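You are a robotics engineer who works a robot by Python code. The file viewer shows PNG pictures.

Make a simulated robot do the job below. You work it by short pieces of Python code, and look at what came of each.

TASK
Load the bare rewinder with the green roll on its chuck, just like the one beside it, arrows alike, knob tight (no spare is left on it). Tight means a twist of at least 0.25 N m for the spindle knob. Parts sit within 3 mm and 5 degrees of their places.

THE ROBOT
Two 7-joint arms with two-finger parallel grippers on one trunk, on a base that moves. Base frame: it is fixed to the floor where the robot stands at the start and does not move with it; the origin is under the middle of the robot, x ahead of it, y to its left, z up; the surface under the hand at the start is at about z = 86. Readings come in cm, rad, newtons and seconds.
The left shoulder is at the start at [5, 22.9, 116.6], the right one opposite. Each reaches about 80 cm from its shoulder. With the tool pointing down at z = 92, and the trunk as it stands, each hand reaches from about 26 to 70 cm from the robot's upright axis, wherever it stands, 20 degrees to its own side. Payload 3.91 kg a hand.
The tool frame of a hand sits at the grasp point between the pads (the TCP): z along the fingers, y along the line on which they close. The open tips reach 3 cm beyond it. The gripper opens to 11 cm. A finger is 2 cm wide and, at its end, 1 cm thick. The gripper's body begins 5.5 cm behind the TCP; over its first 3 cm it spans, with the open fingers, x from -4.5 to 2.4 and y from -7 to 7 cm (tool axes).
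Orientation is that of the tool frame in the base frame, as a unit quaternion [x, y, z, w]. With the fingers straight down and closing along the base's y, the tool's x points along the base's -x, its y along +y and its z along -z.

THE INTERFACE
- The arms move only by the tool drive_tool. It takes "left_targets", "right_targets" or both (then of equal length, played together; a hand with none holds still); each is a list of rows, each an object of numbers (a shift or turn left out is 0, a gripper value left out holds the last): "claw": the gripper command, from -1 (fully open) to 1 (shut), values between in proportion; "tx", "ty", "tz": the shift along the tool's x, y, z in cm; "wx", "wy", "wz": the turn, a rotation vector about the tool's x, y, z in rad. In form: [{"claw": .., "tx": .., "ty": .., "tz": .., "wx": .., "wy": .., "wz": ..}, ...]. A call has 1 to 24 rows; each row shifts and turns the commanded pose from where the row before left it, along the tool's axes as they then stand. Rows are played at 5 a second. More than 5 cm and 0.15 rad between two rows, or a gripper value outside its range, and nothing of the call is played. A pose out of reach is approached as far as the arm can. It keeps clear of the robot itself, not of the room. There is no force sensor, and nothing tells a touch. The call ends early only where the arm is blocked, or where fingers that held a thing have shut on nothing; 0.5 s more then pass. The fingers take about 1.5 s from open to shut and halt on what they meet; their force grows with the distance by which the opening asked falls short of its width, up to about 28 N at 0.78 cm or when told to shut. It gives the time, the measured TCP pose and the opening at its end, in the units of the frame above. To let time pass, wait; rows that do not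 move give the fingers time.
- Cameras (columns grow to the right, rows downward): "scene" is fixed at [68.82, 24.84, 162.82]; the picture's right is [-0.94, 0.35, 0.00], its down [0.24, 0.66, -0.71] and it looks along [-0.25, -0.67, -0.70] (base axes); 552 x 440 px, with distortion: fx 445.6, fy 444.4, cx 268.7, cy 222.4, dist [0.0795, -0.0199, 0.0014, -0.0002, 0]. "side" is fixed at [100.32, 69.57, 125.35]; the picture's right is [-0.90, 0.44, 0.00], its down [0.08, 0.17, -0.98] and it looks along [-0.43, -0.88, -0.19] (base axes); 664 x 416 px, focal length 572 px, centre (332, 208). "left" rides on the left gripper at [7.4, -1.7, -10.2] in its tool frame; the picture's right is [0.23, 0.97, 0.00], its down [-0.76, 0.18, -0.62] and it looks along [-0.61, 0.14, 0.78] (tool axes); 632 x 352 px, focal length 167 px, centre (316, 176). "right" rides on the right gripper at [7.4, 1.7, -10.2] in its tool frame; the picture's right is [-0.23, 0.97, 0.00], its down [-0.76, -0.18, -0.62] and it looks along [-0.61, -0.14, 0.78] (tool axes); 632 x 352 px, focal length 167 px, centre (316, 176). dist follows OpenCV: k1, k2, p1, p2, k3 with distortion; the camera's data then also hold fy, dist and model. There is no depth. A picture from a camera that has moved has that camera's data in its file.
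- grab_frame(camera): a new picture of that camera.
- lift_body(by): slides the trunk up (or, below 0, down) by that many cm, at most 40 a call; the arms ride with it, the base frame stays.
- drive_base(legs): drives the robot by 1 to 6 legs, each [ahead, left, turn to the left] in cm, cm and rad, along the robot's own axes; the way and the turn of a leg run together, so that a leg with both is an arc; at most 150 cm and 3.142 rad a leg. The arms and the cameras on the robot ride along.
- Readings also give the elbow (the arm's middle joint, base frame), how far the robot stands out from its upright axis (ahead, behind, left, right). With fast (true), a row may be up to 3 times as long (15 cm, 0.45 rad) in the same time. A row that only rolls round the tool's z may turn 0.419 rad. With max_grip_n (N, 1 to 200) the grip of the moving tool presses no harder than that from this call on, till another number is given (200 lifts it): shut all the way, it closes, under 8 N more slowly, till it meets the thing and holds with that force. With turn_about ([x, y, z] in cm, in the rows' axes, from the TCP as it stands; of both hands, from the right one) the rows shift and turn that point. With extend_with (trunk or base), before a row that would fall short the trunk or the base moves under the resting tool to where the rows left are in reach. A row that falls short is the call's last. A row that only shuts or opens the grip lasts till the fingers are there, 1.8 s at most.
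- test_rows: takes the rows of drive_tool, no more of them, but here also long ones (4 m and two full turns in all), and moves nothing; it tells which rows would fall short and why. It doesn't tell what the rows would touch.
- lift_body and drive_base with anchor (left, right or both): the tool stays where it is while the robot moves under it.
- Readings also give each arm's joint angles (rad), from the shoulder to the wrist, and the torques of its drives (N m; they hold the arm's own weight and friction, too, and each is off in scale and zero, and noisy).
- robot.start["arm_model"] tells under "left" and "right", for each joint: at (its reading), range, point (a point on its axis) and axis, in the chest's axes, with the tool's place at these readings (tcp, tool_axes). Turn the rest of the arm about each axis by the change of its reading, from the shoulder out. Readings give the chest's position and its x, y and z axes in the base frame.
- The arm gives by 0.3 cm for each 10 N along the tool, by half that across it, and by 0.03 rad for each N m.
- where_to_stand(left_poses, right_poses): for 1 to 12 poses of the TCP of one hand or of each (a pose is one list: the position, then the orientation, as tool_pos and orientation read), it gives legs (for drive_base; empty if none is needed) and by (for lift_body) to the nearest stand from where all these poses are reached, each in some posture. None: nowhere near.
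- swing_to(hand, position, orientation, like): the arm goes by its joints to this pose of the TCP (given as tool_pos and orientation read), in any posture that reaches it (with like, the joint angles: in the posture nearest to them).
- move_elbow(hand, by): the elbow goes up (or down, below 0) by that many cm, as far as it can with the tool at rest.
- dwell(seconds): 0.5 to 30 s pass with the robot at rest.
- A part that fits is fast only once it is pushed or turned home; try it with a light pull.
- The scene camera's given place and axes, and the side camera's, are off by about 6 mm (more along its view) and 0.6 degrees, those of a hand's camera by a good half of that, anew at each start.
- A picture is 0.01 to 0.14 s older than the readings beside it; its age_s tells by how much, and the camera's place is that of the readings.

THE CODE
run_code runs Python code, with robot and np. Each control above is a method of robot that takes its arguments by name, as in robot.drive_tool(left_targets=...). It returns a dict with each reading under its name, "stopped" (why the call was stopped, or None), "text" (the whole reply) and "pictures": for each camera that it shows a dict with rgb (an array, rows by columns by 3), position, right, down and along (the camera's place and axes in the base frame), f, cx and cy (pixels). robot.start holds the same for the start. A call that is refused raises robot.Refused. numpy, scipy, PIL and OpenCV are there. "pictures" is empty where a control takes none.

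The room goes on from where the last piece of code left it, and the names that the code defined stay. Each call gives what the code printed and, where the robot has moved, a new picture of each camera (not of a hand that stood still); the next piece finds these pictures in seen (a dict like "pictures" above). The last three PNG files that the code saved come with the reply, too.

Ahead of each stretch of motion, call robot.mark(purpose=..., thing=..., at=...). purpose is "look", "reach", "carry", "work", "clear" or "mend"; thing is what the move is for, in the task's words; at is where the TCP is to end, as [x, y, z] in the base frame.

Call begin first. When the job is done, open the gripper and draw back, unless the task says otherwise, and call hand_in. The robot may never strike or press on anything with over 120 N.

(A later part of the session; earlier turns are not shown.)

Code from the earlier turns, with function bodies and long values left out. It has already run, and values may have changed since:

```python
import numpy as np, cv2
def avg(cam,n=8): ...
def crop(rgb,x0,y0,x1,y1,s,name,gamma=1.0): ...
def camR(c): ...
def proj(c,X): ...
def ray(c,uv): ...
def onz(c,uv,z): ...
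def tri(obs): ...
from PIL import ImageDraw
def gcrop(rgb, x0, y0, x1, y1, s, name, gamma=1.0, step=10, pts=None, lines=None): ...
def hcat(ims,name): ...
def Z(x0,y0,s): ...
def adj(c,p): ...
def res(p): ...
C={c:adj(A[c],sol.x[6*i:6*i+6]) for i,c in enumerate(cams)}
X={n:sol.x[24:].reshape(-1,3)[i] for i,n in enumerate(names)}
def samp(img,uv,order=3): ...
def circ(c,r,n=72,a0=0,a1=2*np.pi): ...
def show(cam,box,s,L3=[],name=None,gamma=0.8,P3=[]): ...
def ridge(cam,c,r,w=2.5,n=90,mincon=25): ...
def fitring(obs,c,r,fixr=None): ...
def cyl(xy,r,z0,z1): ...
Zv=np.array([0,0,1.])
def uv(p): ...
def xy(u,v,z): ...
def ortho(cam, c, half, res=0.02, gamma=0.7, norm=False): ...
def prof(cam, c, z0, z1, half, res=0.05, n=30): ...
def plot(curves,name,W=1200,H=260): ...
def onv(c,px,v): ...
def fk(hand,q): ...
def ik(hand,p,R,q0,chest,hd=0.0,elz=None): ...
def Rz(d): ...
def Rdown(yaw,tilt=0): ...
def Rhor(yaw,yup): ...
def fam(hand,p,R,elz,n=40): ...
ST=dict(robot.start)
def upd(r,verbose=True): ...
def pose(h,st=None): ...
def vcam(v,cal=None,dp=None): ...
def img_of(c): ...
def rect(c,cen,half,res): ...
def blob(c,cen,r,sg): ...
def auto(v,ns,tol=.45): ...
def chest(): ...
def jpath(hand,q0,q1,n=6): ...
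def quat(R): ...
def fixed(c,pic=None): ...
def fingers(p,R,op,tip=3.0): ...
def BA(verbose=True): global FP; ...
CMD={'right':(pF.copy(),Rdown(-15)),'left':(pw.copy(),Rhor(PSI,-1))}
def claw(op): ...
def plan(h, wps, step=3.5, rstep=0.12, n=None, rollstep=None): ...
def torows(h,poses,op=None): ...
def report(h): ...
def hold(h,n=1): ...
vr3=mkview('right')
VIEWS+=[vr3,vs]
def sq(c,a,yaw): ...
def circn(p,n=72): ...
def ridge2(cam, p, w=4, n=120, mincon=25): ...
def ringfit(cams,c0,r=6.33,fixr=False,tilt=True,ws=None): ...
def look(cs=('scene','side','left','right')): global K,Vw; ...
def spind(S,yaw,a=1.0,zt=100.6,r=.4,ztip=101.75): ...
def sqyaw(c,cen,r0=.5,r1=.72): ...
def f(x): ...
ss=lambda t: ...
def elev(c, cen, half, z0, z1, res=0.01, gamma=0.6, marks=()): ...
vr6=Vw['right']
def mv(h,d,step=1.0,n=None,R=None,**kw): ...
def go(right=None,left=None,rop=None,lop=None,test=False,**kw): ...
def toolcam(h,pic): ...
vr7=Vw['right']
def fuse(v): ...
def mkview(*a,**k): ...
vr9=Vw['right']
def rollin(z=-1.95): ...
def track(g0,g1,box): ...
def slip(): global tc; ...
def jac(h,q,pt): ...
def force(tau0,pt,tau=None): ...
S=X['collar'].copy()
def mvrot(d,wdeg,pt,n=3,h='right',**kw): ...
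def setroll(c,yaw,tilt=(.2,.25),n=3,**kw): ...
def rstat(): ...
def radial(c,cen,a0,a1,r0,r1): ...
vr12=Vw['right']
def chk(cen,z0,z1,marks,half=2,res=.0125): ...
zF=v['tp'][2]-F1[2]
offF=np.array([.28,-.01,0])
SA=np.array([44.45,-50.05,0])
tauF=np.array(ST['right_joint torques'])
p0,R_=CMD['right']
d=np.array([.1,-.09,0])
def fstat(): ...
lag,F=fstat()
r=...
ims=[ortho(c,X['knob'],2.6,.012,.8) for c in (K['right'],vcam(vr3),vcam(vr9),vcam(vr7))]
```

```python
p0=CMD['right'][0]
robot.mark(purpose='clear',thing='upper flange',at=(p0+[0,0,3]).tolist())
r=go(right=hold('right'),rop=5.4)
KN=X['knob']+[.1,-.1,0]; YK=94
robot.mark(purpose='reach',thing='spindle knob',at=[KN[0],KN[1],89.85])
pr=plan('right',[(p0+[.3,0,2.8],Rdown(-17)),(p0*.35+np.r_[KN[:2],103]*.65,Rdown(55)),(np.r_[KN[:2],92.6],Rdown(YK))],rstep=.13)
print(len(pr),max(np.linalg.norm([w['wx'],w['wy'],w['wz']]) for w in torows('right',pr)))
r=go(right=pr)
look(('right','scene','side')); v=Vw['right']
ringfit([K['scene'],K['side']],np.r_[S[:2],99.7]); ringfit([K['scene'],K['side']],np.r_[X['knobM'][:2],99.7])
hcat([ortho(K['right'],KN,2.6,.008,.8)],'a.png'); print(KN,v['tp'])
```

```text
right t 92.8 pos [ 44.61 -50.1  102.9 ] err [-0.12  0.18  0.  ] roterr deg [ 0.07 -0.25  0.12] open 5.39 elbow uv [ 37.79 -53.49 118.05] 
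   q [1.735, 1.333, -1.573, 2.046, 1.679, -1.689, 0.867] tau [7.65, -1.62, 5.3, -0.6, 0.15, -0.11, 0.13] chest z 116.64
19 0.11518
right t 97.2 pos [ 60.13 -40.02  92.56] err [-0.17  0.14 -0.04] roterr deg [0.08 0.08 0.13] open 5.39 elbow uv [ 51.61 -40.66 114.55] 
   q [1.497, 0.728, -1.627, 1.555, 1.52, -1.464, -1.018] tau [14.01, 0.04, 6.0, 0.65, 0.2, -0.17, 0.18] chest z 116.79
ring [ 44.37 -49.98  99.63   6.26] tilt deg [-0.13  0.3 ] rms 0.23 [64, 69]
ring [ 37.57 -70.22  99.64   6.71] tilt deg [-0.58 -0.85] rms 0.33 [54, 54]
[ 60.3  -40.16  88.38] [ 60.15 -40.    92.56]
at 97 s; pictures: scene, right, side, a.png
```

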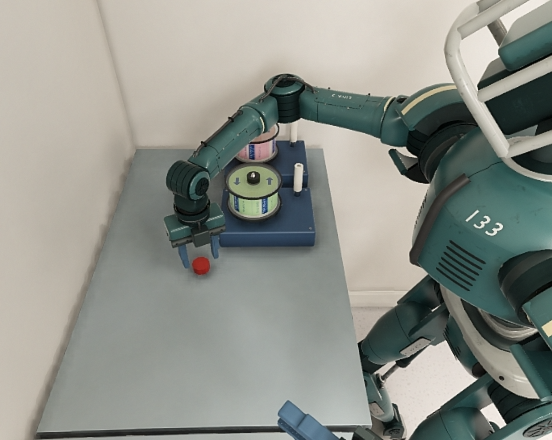

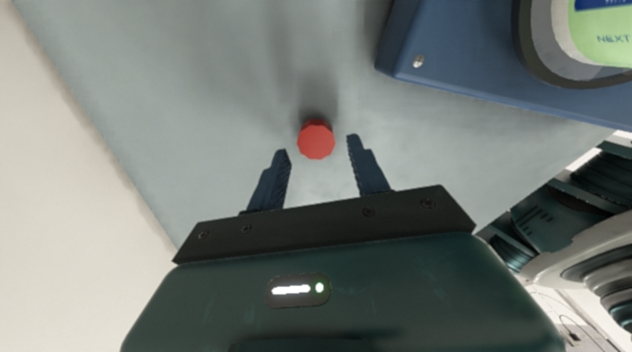

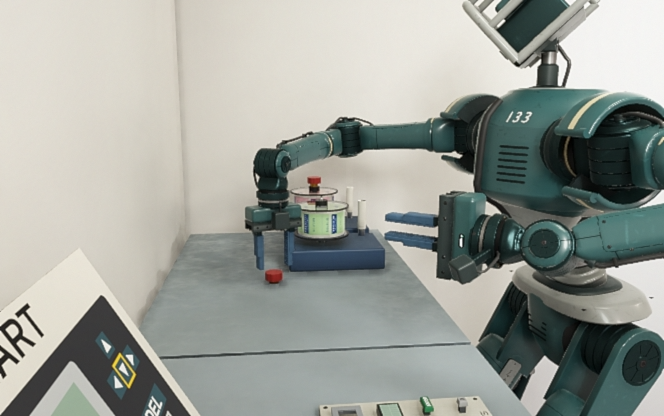

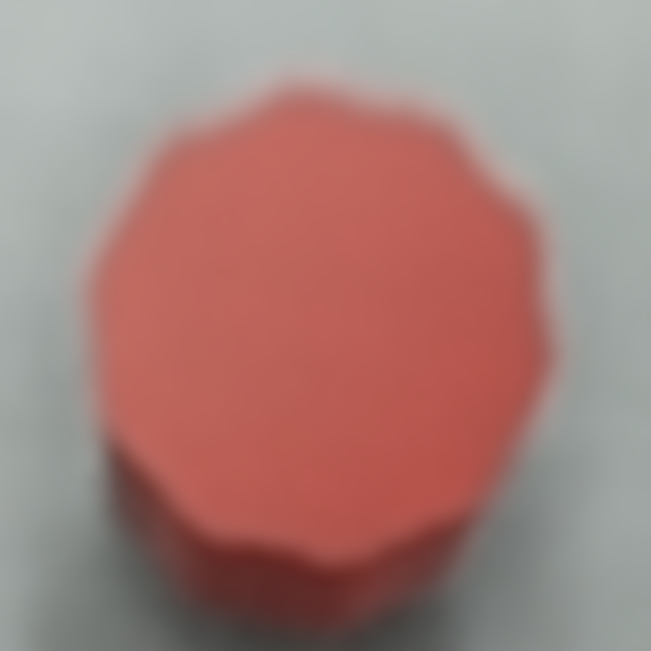

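```python
v['obs']['knob']=(proj(K['right'],KN+[-.03,.025,0])[0],.3); auto(v,['C'],.5); VIEWS.append(v)
r=go(right=plan('right',[(np.array([60.33,-40.24,89.9]),Rdown(YK))],step=1.5))
def knobin(z,name='a.png'):
    tc=toolcam('right',Vw['right']['pic']); im=ortho(tc,[0,0,z],2.6,.008,.8); d=ImageDraw.Draw(im); rr=1.88/.008; d.ellipse([325-rr,325-rr,325+rr,325+rr],outline=(0,255,0))
    if name: im.save(name)
    return im
look(('right',)); zK=Vw['right']['tp'][2]-88.38; print(Vw['right']['tp']); i1=knobin(zK,None)
if np.linalg.norm(Vw['right']['tp'][:2]-[60.27,-40.14])<.16:
    r=go(right=hold('right'),rop=0); look(('right',)); hcat([i1,knobin(zK,None)],'a.png')
else: i1.save('a.png')
```

```text
right t 98.2 pos [ 60.33 -40.23  89.89] err [ 0.    0.01 -0.01] roterr deg [0.16 0.01 0.13] open 5.39 elbow uv [ 51.62 -40.63 113.45] 
   q [1.45, 0.717, -1.639, 1.529, 1.487, -1.421, -1.026] tau [12.97, 0.43, 5.46, 0.79, 0.02, 0.0, 0.18] chest z 116.79
[ 60.37 -40.18  89.87]
right t 99.0 pos [ 60.3  -40.27  89.86] err [-0.03 -0.03 -0.04] roterr deg [ 0.08 -0.08  0.13] open 3.59 elbow uv [ 51.45 -40.59 113.48] 
   q [1.45, 0.719, -1.639, 1.531, 1.485, -1.421, -1.028] tau [13.46, 0.23, 5.64, 0.41, 0.14, -0.08, 0.15] chest z 116.79
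at 99 s; pictures: scene, right, side, a.png
```

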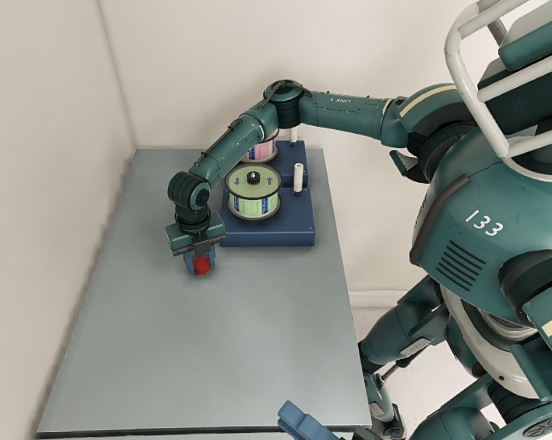

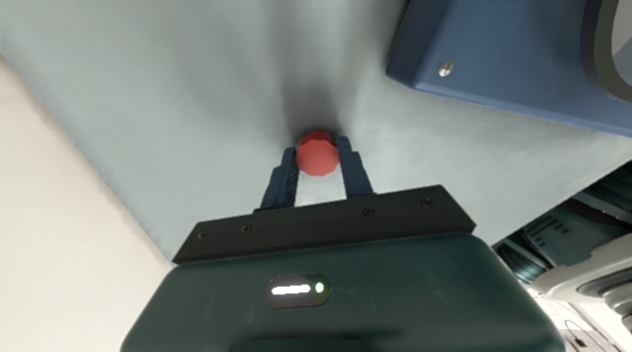

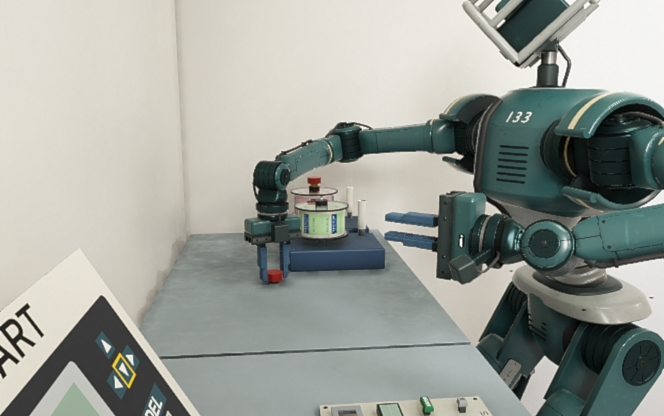

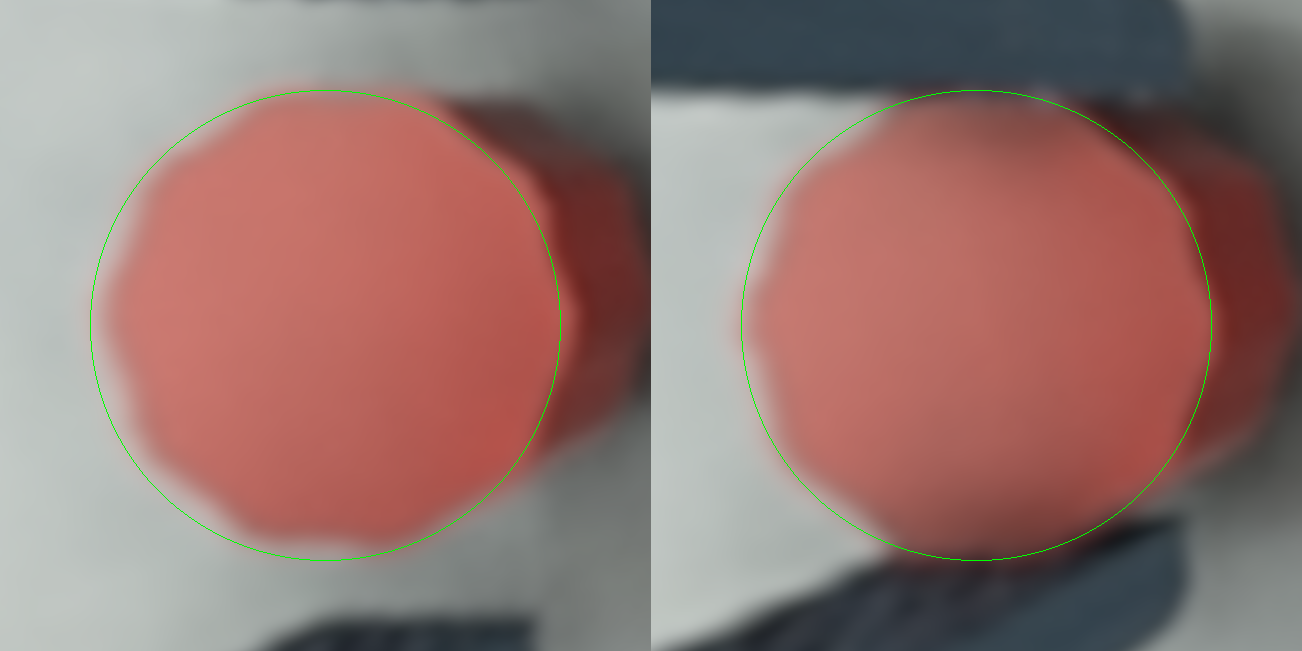

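```python
offK=np.array([.03,0,0]); YK2=178
tg=SA-Rdown(YK2)@offK+[0,0,105.95]+[.02,-.12,0]
robot.mark(purpose='carry',thing='spindle knob',at=[tg[0],tg[1],105.2])
p0=CMD['right'][0]
pr=plan('right',[(p0+[-.3,-.2,4],Rdown(103)),(p0*.7+tg*.3+[0,0,9],Rdown(138)),(tg+[2.5,1.5,1.2],Rdown(168)),(tg+[0,0,.5],Rdown(YK2))],rstep=.13)
pr+=[(tg+[0,0,.2],Rdown(YK2)),(tg,Rdown(YK2))]
for p_,R_ in pr: print(np.round(np.linalg.norm((p_-SA)[:2]),1),round(p_[2]-3.77,1),end=' | ')
assert all(p_[2]-3.77>100.5 for p_,R_ in pr if np.linalg.norm((p_-SA)[:2])<11)
r=go(right=pr); print([l for l in r['text'].split('\n') if 'allow' in l])
chk(S,98,107,(.4,1.0,1.48),half=3.2)
```

```text
18.6 87.6 | 18.3 90.1 | 17.8 92.4 | 17.0 94.6 | 16.0 96.6 | 14.8 98.2 | 13.5 99.6 | 11.9 100.7 | 9.7 101.7 | 7.2 102.6 | 4.7 103.2 | 2.5 103.4 | 0.8 103.0 | 0.1 102.7 | 0.1 102.4 | 0.1 102.2 | right t 102.5 pos [ 44.27 -50.17 105.93] err [-0.17 -0.   -0.02] roterr deg [ 0.    0.11 -0.06] open 3.59 elbow uv [ 38.4  -53.22 117.99] 
   q [1.7, 1.319, -1.433, 2.032, 1.723, -1.796, -2.581] tau [7.54, -1.33, 5.25, -0.39, 0.05, 0.0, 0.18] chest z 116.51
["right joints allow a turn about the tool's z of: [5.585, -0.349]"]
fused tcp [ 44.33 -50.12 105.88] tool z [ -0.13  -0.03 -57.3 ]
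at 103 s; pictures: scene, right, side, a.png
```

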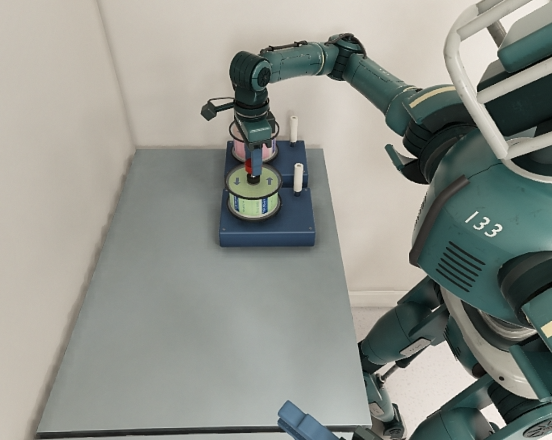

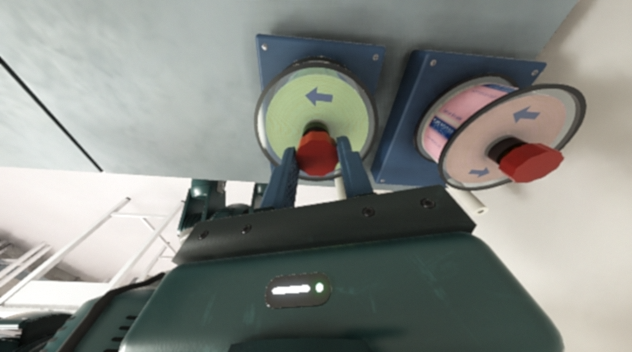

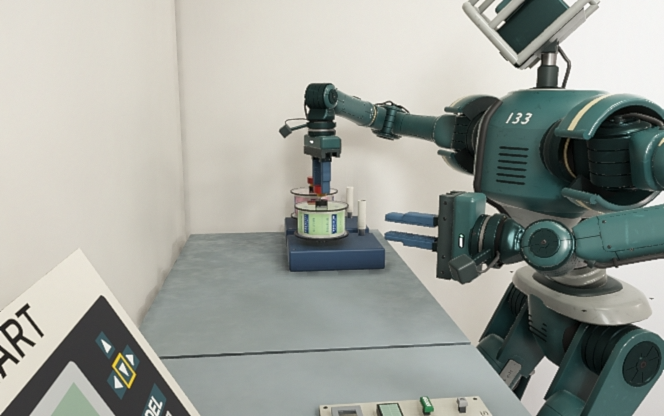

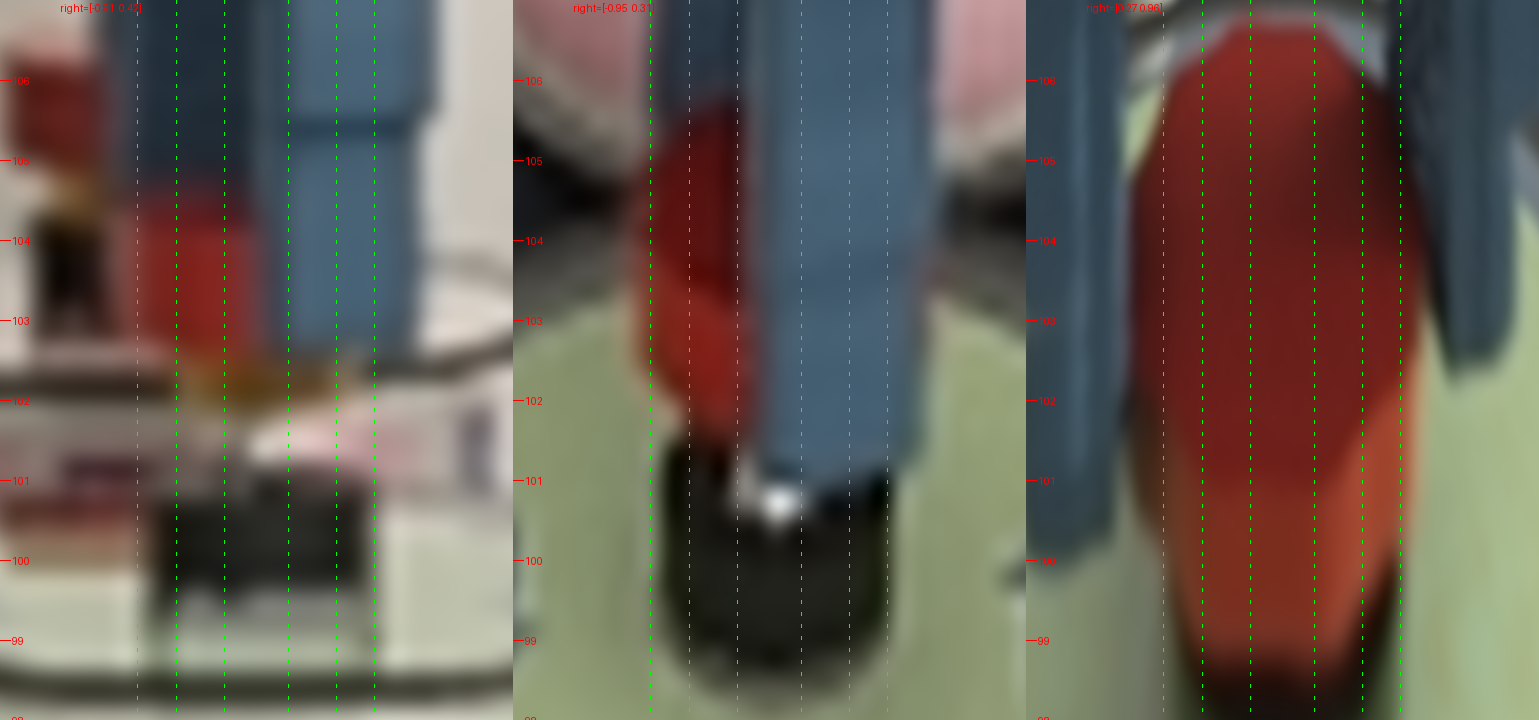

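```python
v=Vw['right']; auto(v,['C','D','C2'],.5); VIEWS.append(v); BA(False); print(X['collar'],v['tp']+v['dp'][:3],X['knobM'])
tauK=np.array(ST['right_joint torques']); SK0=K['side']; KK0=Vw['right']['pic']
def gray(c): return img_of(c).mean(2).astype(np.float32)
def kstat(img=True):
    look(('right','side')); v=Vw['right']; F=force(tauK,[0,0,3.7]); print('tcp',v['tp'],'lag %.2f'%(v['tp'][2]-CMD['right'][0][2]),'tau7',ST['right_joint torques'][6])
    if img: hcat([knobin(zK,None),elev(K['side'],S,3.5,99,106,marks=(1.0,1.48),res=.011,gamma=.8)],'a.png')
p0,R_=CMD['right']; d=np.array([.07,.05,0])
r=go(right=[(p0+d+[0,0,z],R_) for z in(-.05,-.25,-.5,-.7)]); kstat()
```

```text
[ 44.46 -50.04  91.56] [ 44.31 -50.07 105.84] [ 37.26 -69.72 103.47]
right t 103.5 pos [ 44.49 -50.05 105.51] err [-0.02  0.07  0.26] roterr deg [ 0.    0.   -0.06] open 3.59 elbow uv [ 38.41 -53.13 117.96] 
   q [1.689, 1.318, -1.436, 2.032, 1.712, -1.782, -2.58] tau [5.69, -1.4, 3.79, -0.13, 0.59, -0.23, 0.1] chest z 116.53
F on hand [ 2.01 -1.43  4.06] res [-0.19 -0.08 -0.01 -0.45  0.04  0.   -0.08]
tcp [ 44.55 -50.06 105.51] lag 0.26 tau7 0.1
at 103 s; pictures: scene, right, side, a.png
```

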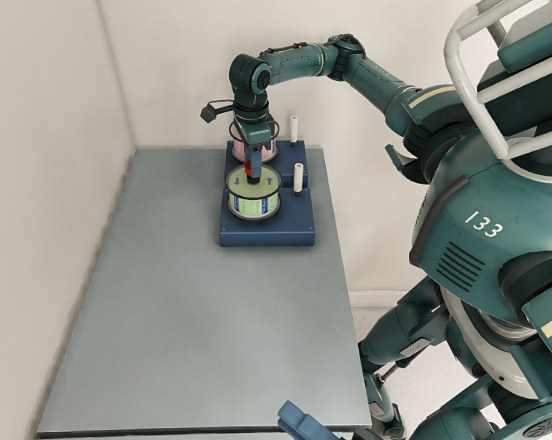

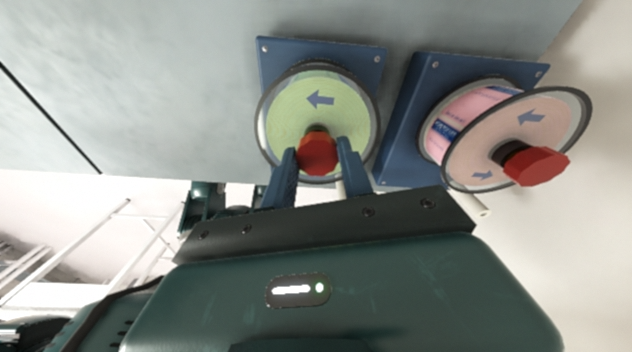

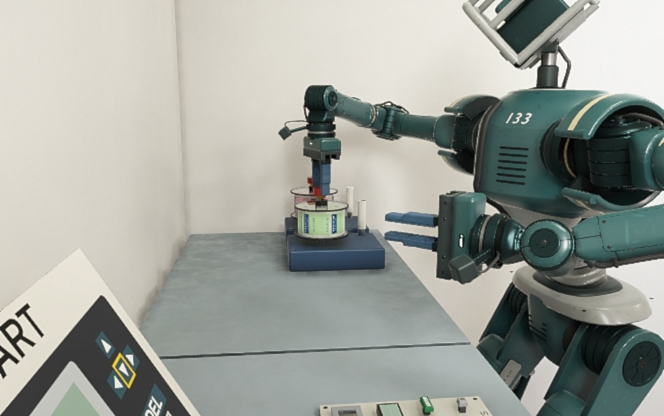

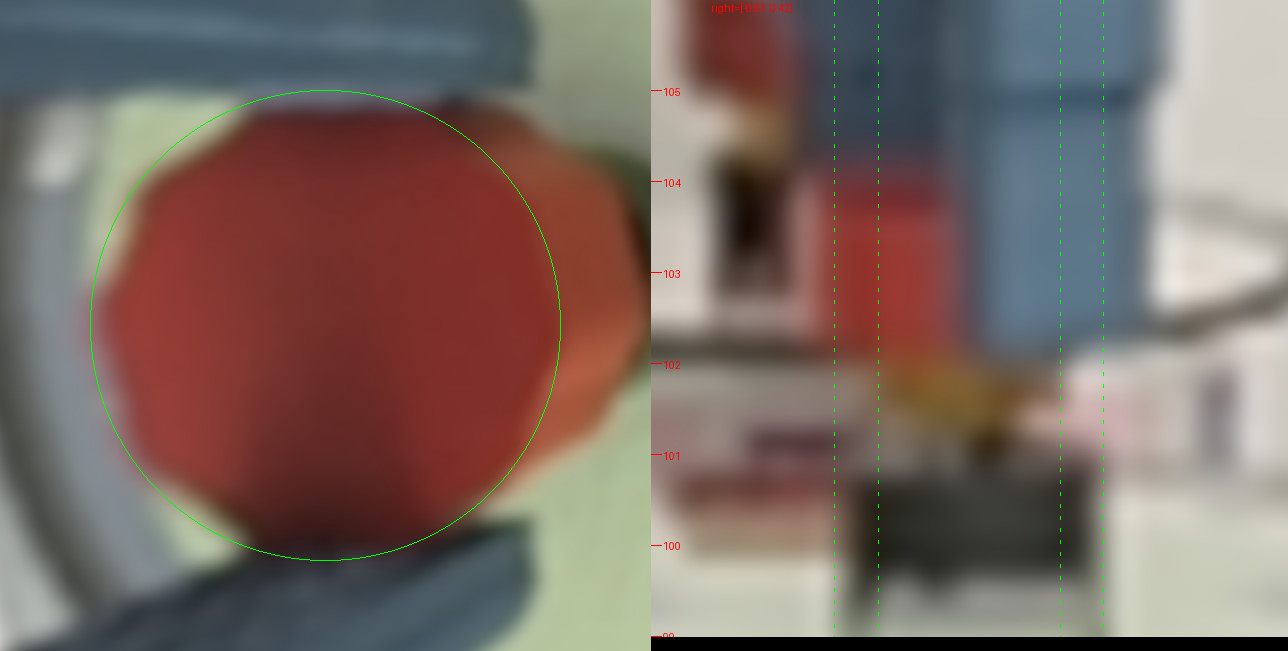

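```python
robot.mark(purpose='work',thing='spindle knob',at=[44.47,-50.05,104.9])
YAW=178.
def turn(deg,dz=0,dxy=(0,0),per=18,**kw):
    global YAW
    n=int(np.ceil(abs(deg)/per)); p0=CMD['right'][0]+[dxy[0],dxy[1],dz]; ps=[]; y0=YAW
    if dz or any(dxy):
        y0=YAW-np.sign(deg)*min(6,abs(deg)); ps=[(p0,Rdown(y0))]
    ps+=[(p0,Rdown(y0+(YAW-deg-y0)*(i+1)/n)) for i in range(n)]
    r=go(right=ps,**kw); YAW-=deg; return r
r=turn(108,dz=-.05,dxy=(-.04,0),max_grip_n=18); kstat()
```

```text
right t 105.2 pos [ 44.46 -50.06 105.47] err [-0.01  0.06  0.27] roterr deg [-0.16  0.03  0.21] open 3.62 elbow uv [ 38.39 -53.07 118.77] 
   q [1.778, 1.321, -1.538, 2.035, 1.721, -1.758, -0.705] tau [5.06, -1.7, 3.43, -0.2, 0.13, 0.03, 0.2] chest z 116.52
F on hand [ 0.01 -0.33  6.64] res [-0.3  -0.44  0.09 -0.16  0.01 -0.01  0.02]
tcp [ 44.46 -50.09 105.43] lag 0.23 tau7 0.2
at 105 s; pictures: scene, right, side, a.png
```

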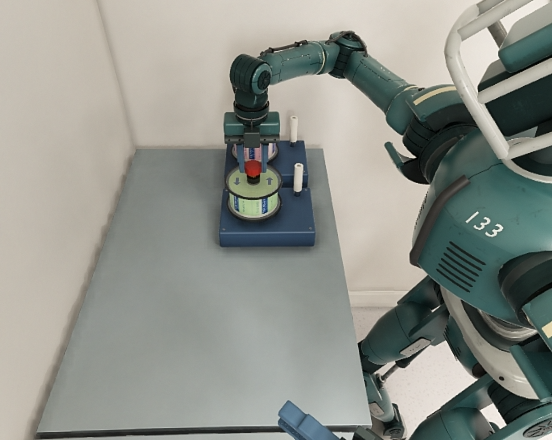

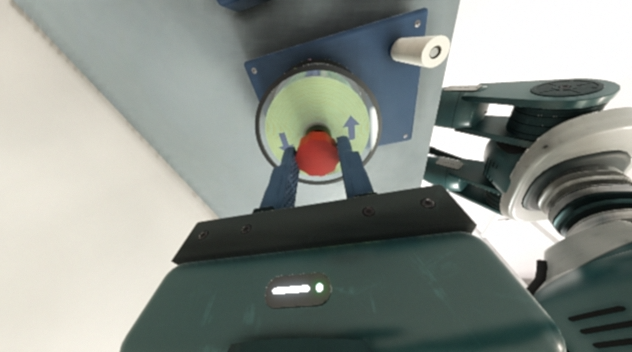

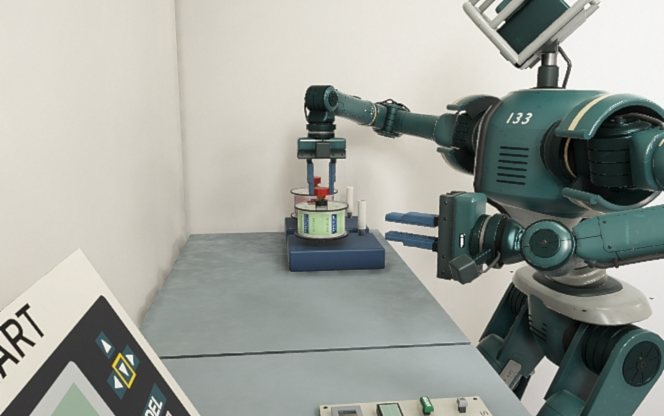

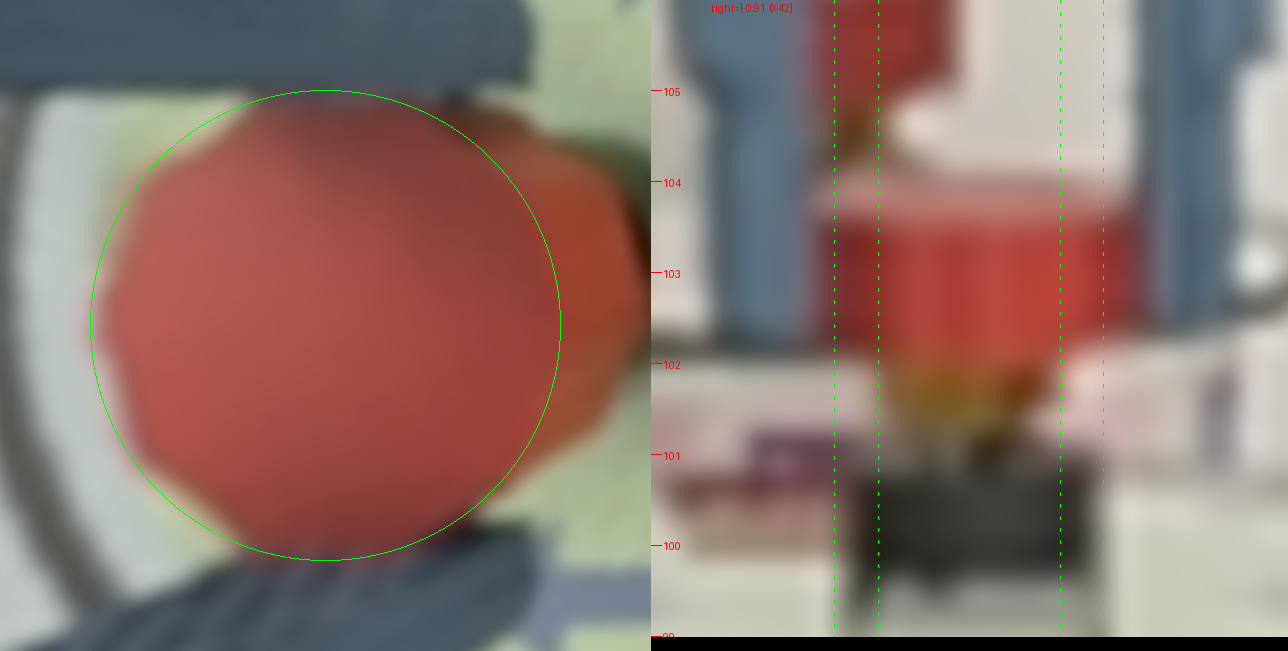

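```python
SK1=K['side']
r=turn(180,dz=-.07); kstat(); SK2=K['side']
hcat([elev(c,S,3.5,99,106,marks=(1.0,1.48),res=.011,gamma=.8) for c in(SK1,SK2)],'b.png')
def zprof(c,cen=None,t0=.3,t1=1.2,z0=99,z1=105.5):
    cen=S if cen is None else cen
    d=np.r_[cen[:2]-c['position'][:2],0]; d/=np.linalg.norm(d); s=np.cross(d,Zv); z=np.arange(z0,z1,.02); t=np.linspace(t0,t1,12)
    q=proj(c,(np.r_[cen[:2],0]+t[None,:,None]*s+z[:,None,None]*Zv).reshape(-1,3)); return z,np.stack([samp(img_of(c)[...,k],q).reshape(len(z),-1).mean(1) for k in range(3)],-1)
plot([(*zprof(SK1),'108',.2),(*zprof(SK2),'288',.2),(*zprof(C['side'],X['knobM']),'model',.2)],'c.png')
```

```text
right t 107.9 pos [ 44.39 -50.08 105.37] err [-0.08  0.04  0.24] roterr deg [-0.19 -0.13  0.05] open 3.62 elbow uv [ 38.09 -53.02 118.73] 
   q [1.785, 1.325, -1.553, 2.04, 1.717, -1.749, 2.443] tau [4.97, -1.69, 3.4, 0.31, 0.49, -0.25, 0.21] chest z 116.69
F on hand [ 1.89 -1.16  5.88] res [-0.34 -0.52  0.13 -0.04 -0.   -0.01  0.03]
tcp [ 44.43 -50.05 105.42] lag 0.29 tau7 0.21
at 108 s; pictures: scene, right, side, a.png, b.png, c.png
```

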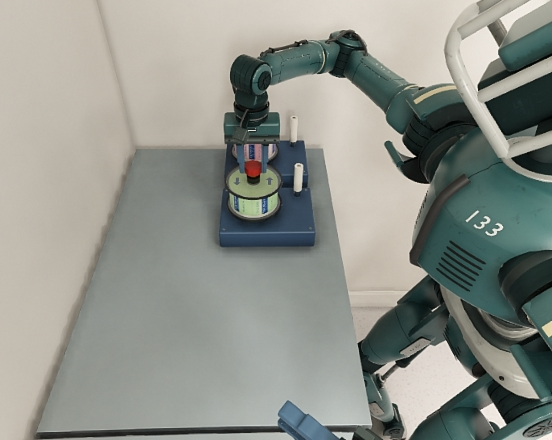

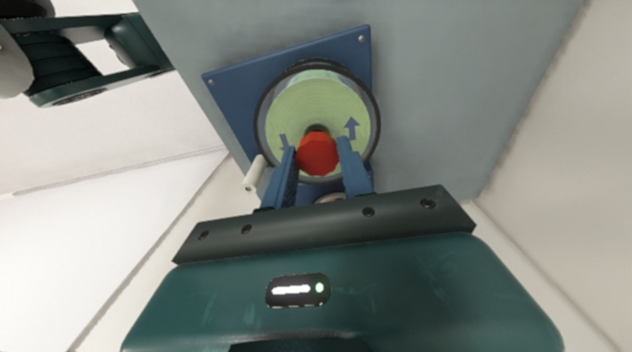

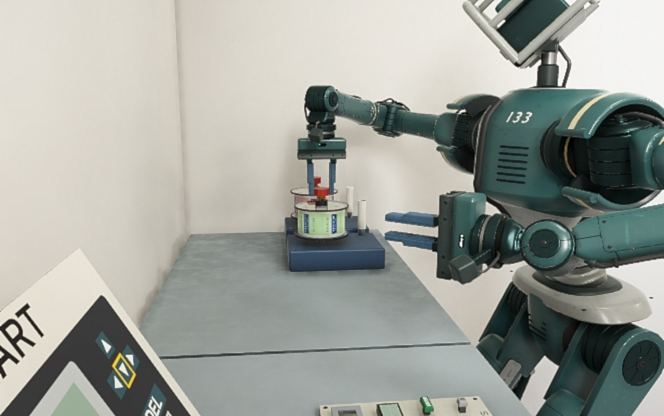

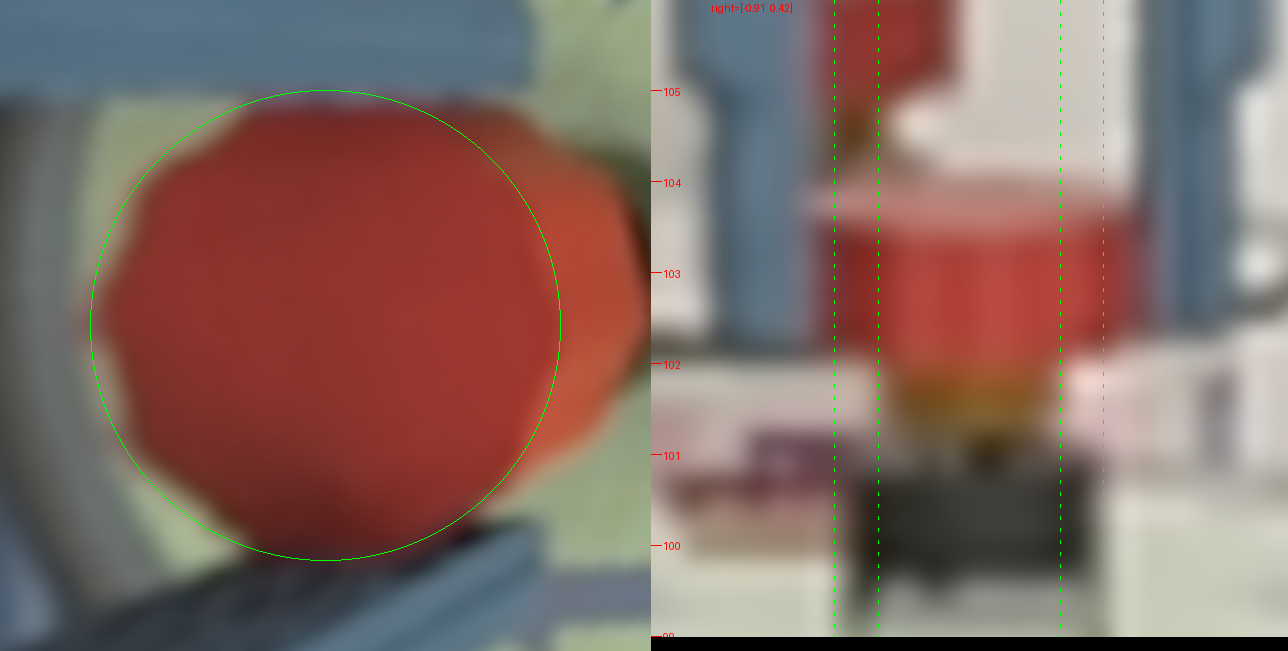

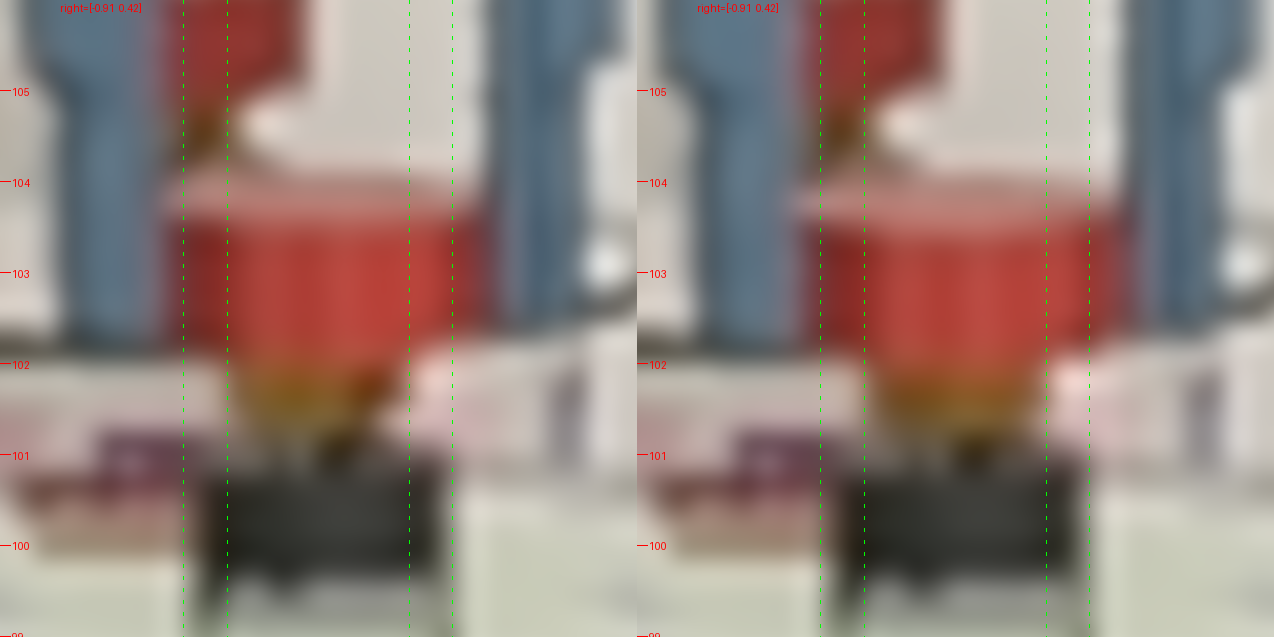

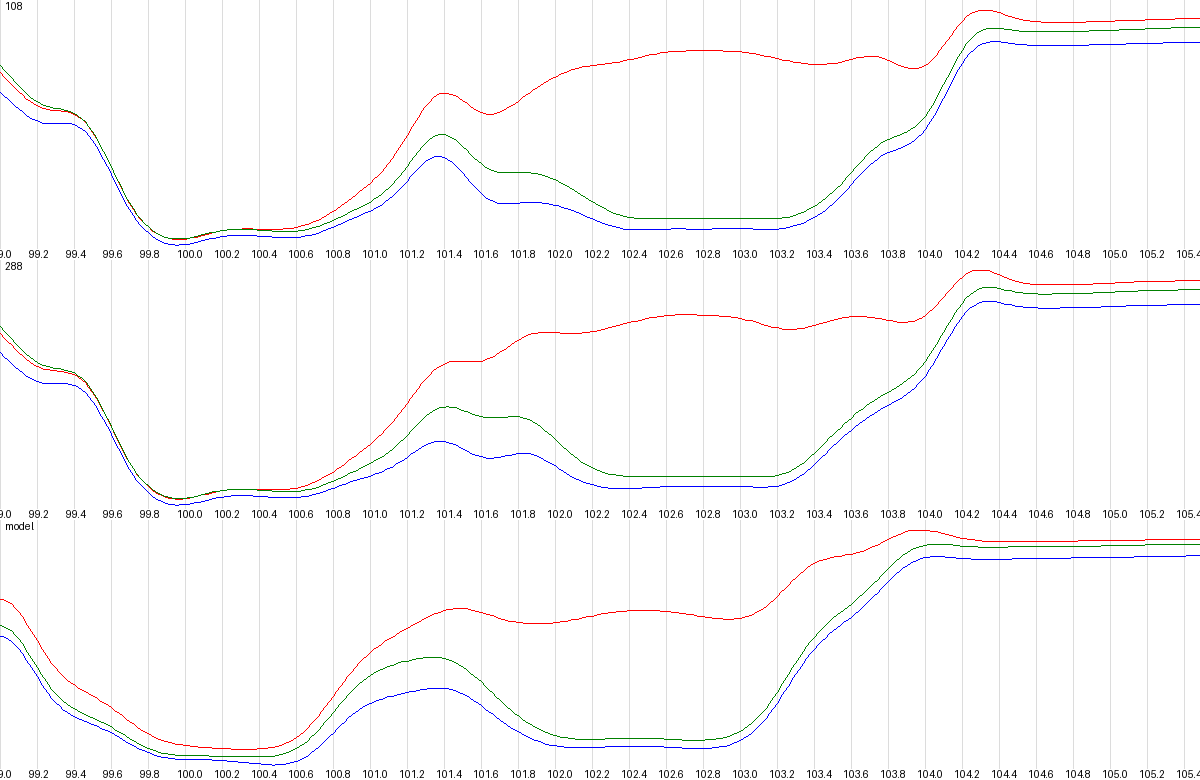

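```python
r=turn(22,dz=.5); kstat()
plot([(*zprof(K['side']),'310 pulled',.2),(*zprof(SK2),'288',.2)],'c.png')
```

```text
right t 108.8 pos [ 44.41 -50.08 105.36] err [-0.06  0.04 -0.27] roterr deg [-0.21 -0.09  0.16] open 3.62 elbow uv [ 37.99 -52.98 118.74] 
   q [1.777, 1.323, -1.539, 2.042, 1.717, -1.752, 2.827] tau [8.25, -1.42, 6.25, -0.38, 0.54, -0.53, 0.2] chest z 116.58
F on hand [ 3.06 -0.64 -4.78] res [-0.38 -0.33  0.09 -0.34  0.03 -0.01  0.02]
tcp [ 44.45 -50.06 105.37] lag -0.26 tau7 0.2
at 109 s; pictures: scene, right, side, a.png, c.png
```

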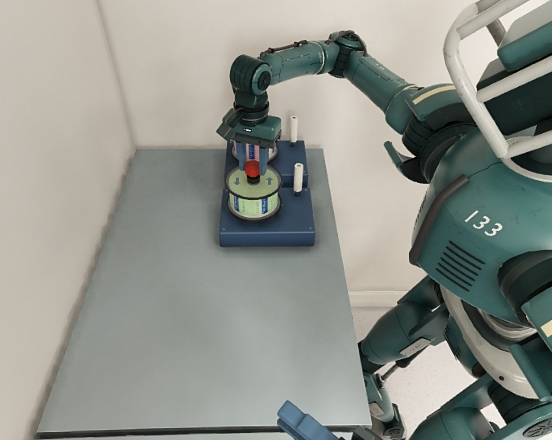

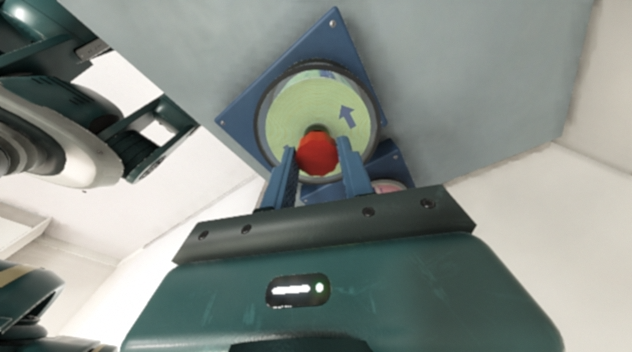

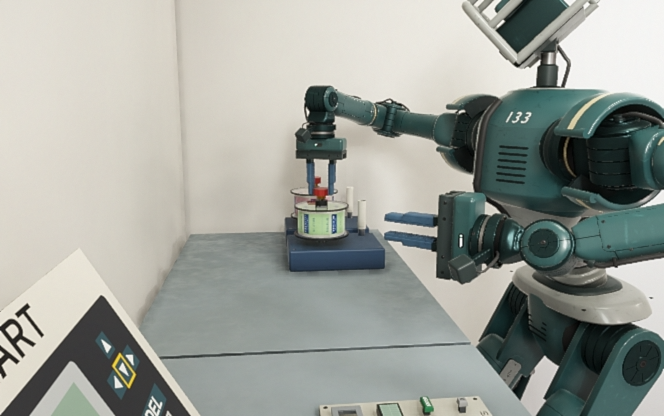

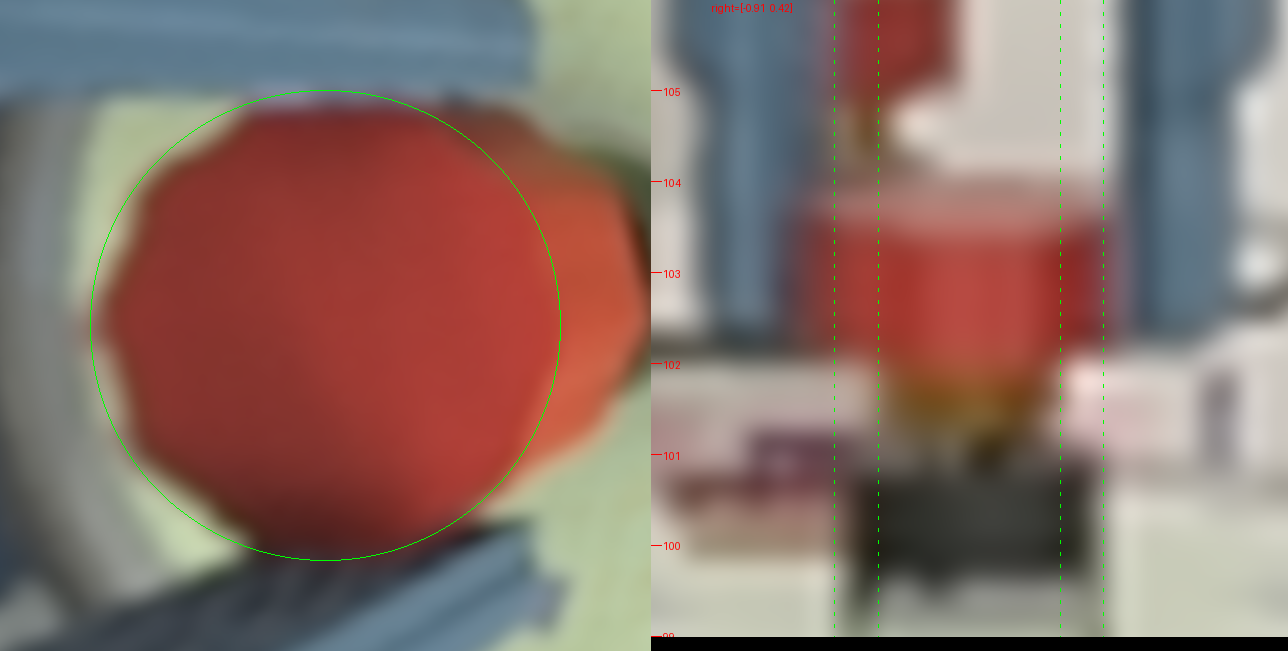

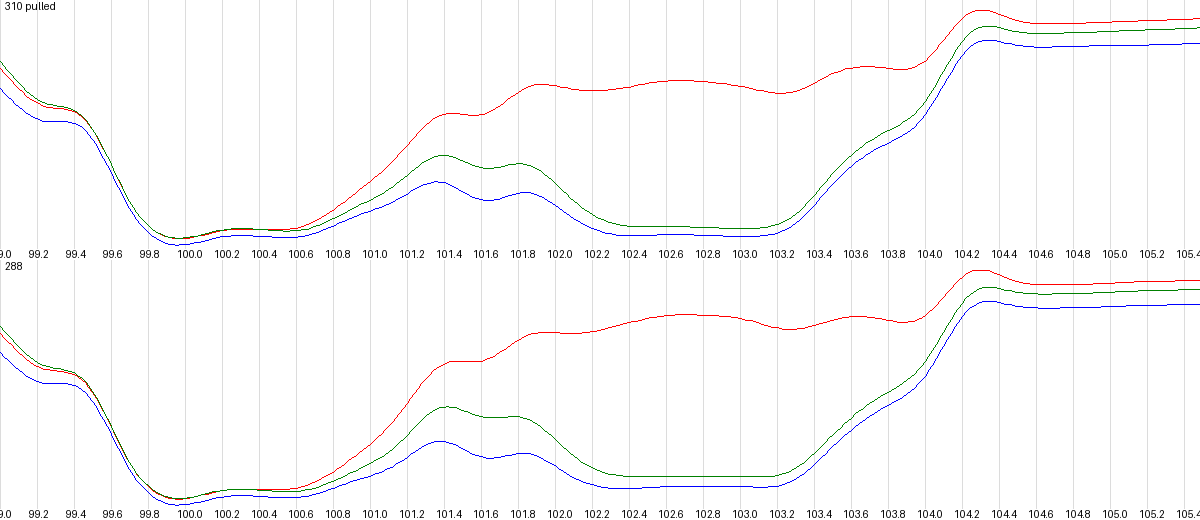

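```python
def regrip(deg=324,dz=0,dxy=(0,0)):
    global YAW
    n=int(np.ceil(deg/23.5)); p0=CMD['right'][0]+[dxy[0],dxy[1],dz]
    ps=[CMD['right'],(p0,Rdown(YAW+6))]+[(p0,Rdown(YAW+6+(deg-6)*(i+1)/n)) for i in range(n)]
    go(right=ps,rop={0:5.0}); YAW+=deg
    return go(right=hold('right'),rop=0)
regrip(dz=-.3,dxy=(0,0)); kstat(False)
r=turn(324,dz=-.12,per=22); kstat(); SK3=K['side']
plot([(*zprof(SK3),'634',.2),(*zprof(C['side'],X['knobM']),'model',.2)],'c.png')
```

```text
right t 112.7 pos [ 44.4  -50.02 105.38] err [-0.07  0.1   0.05] roterr deg [0.1  0.13 0.05] open 5.03 elbow uv [ 38.48 -53.03 117.96] 
   q [1.707, 1.323, -1.464, 2.035, 1.712, -1.77, -2.829] tau [7.29, -0.48, 5.23, -0.38, 0.13, 0.01, 0.17] chest z 116.61
right t 113.7 pos [ 44.39 -50.   105.38] err [-0.08  0.12  0.05] roterr deg [0.1  0.13 0.17] open 3.58 elbow uv [ 38.48 -53.03 117.96] 
   q [1.707, 1.323, -1.464, 2.037, 1.712, -1.77, -2.831] tau [7.67, -0.8, 5.22, -0.46, 0.08, -0.08, 0.11] chest z 116.61
F on hand [ 0.38  0.13 -0.28] res [ 0.09  0.43 -0.05 -0.08  0.01  0.01 -0.07]
tcp [ 44.44 -50.06 105.34] lag 0.01 tau7 0.11
right t 117.4 pos [ 44.49 -50.09 105.01] err [ 0.02  0.03 -0.2 ] roterr deg [-0.06 -0.15 -0.25] open 3.55 elbow uv [ 38.08 -53.16 118.78] 
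   q [1.831, 1.325, -1.604, 2.04, 1.726, -1.737, 2.829] tau [7.63, -2.72, 5.47, 0.23, 0.66, -0.34, 0.21] chest z 116.61
F on hand [ 2.6  -1.71 -2.01] res [-0.13 -1.34  0.02 -0.02 -0.01 -0.02  0.03]
tcp [ 44.48 -50.1  105.1 ] lag -0.11 tau7 0.21
at 117 s; pictures: scene, side, a.png, c.png
```

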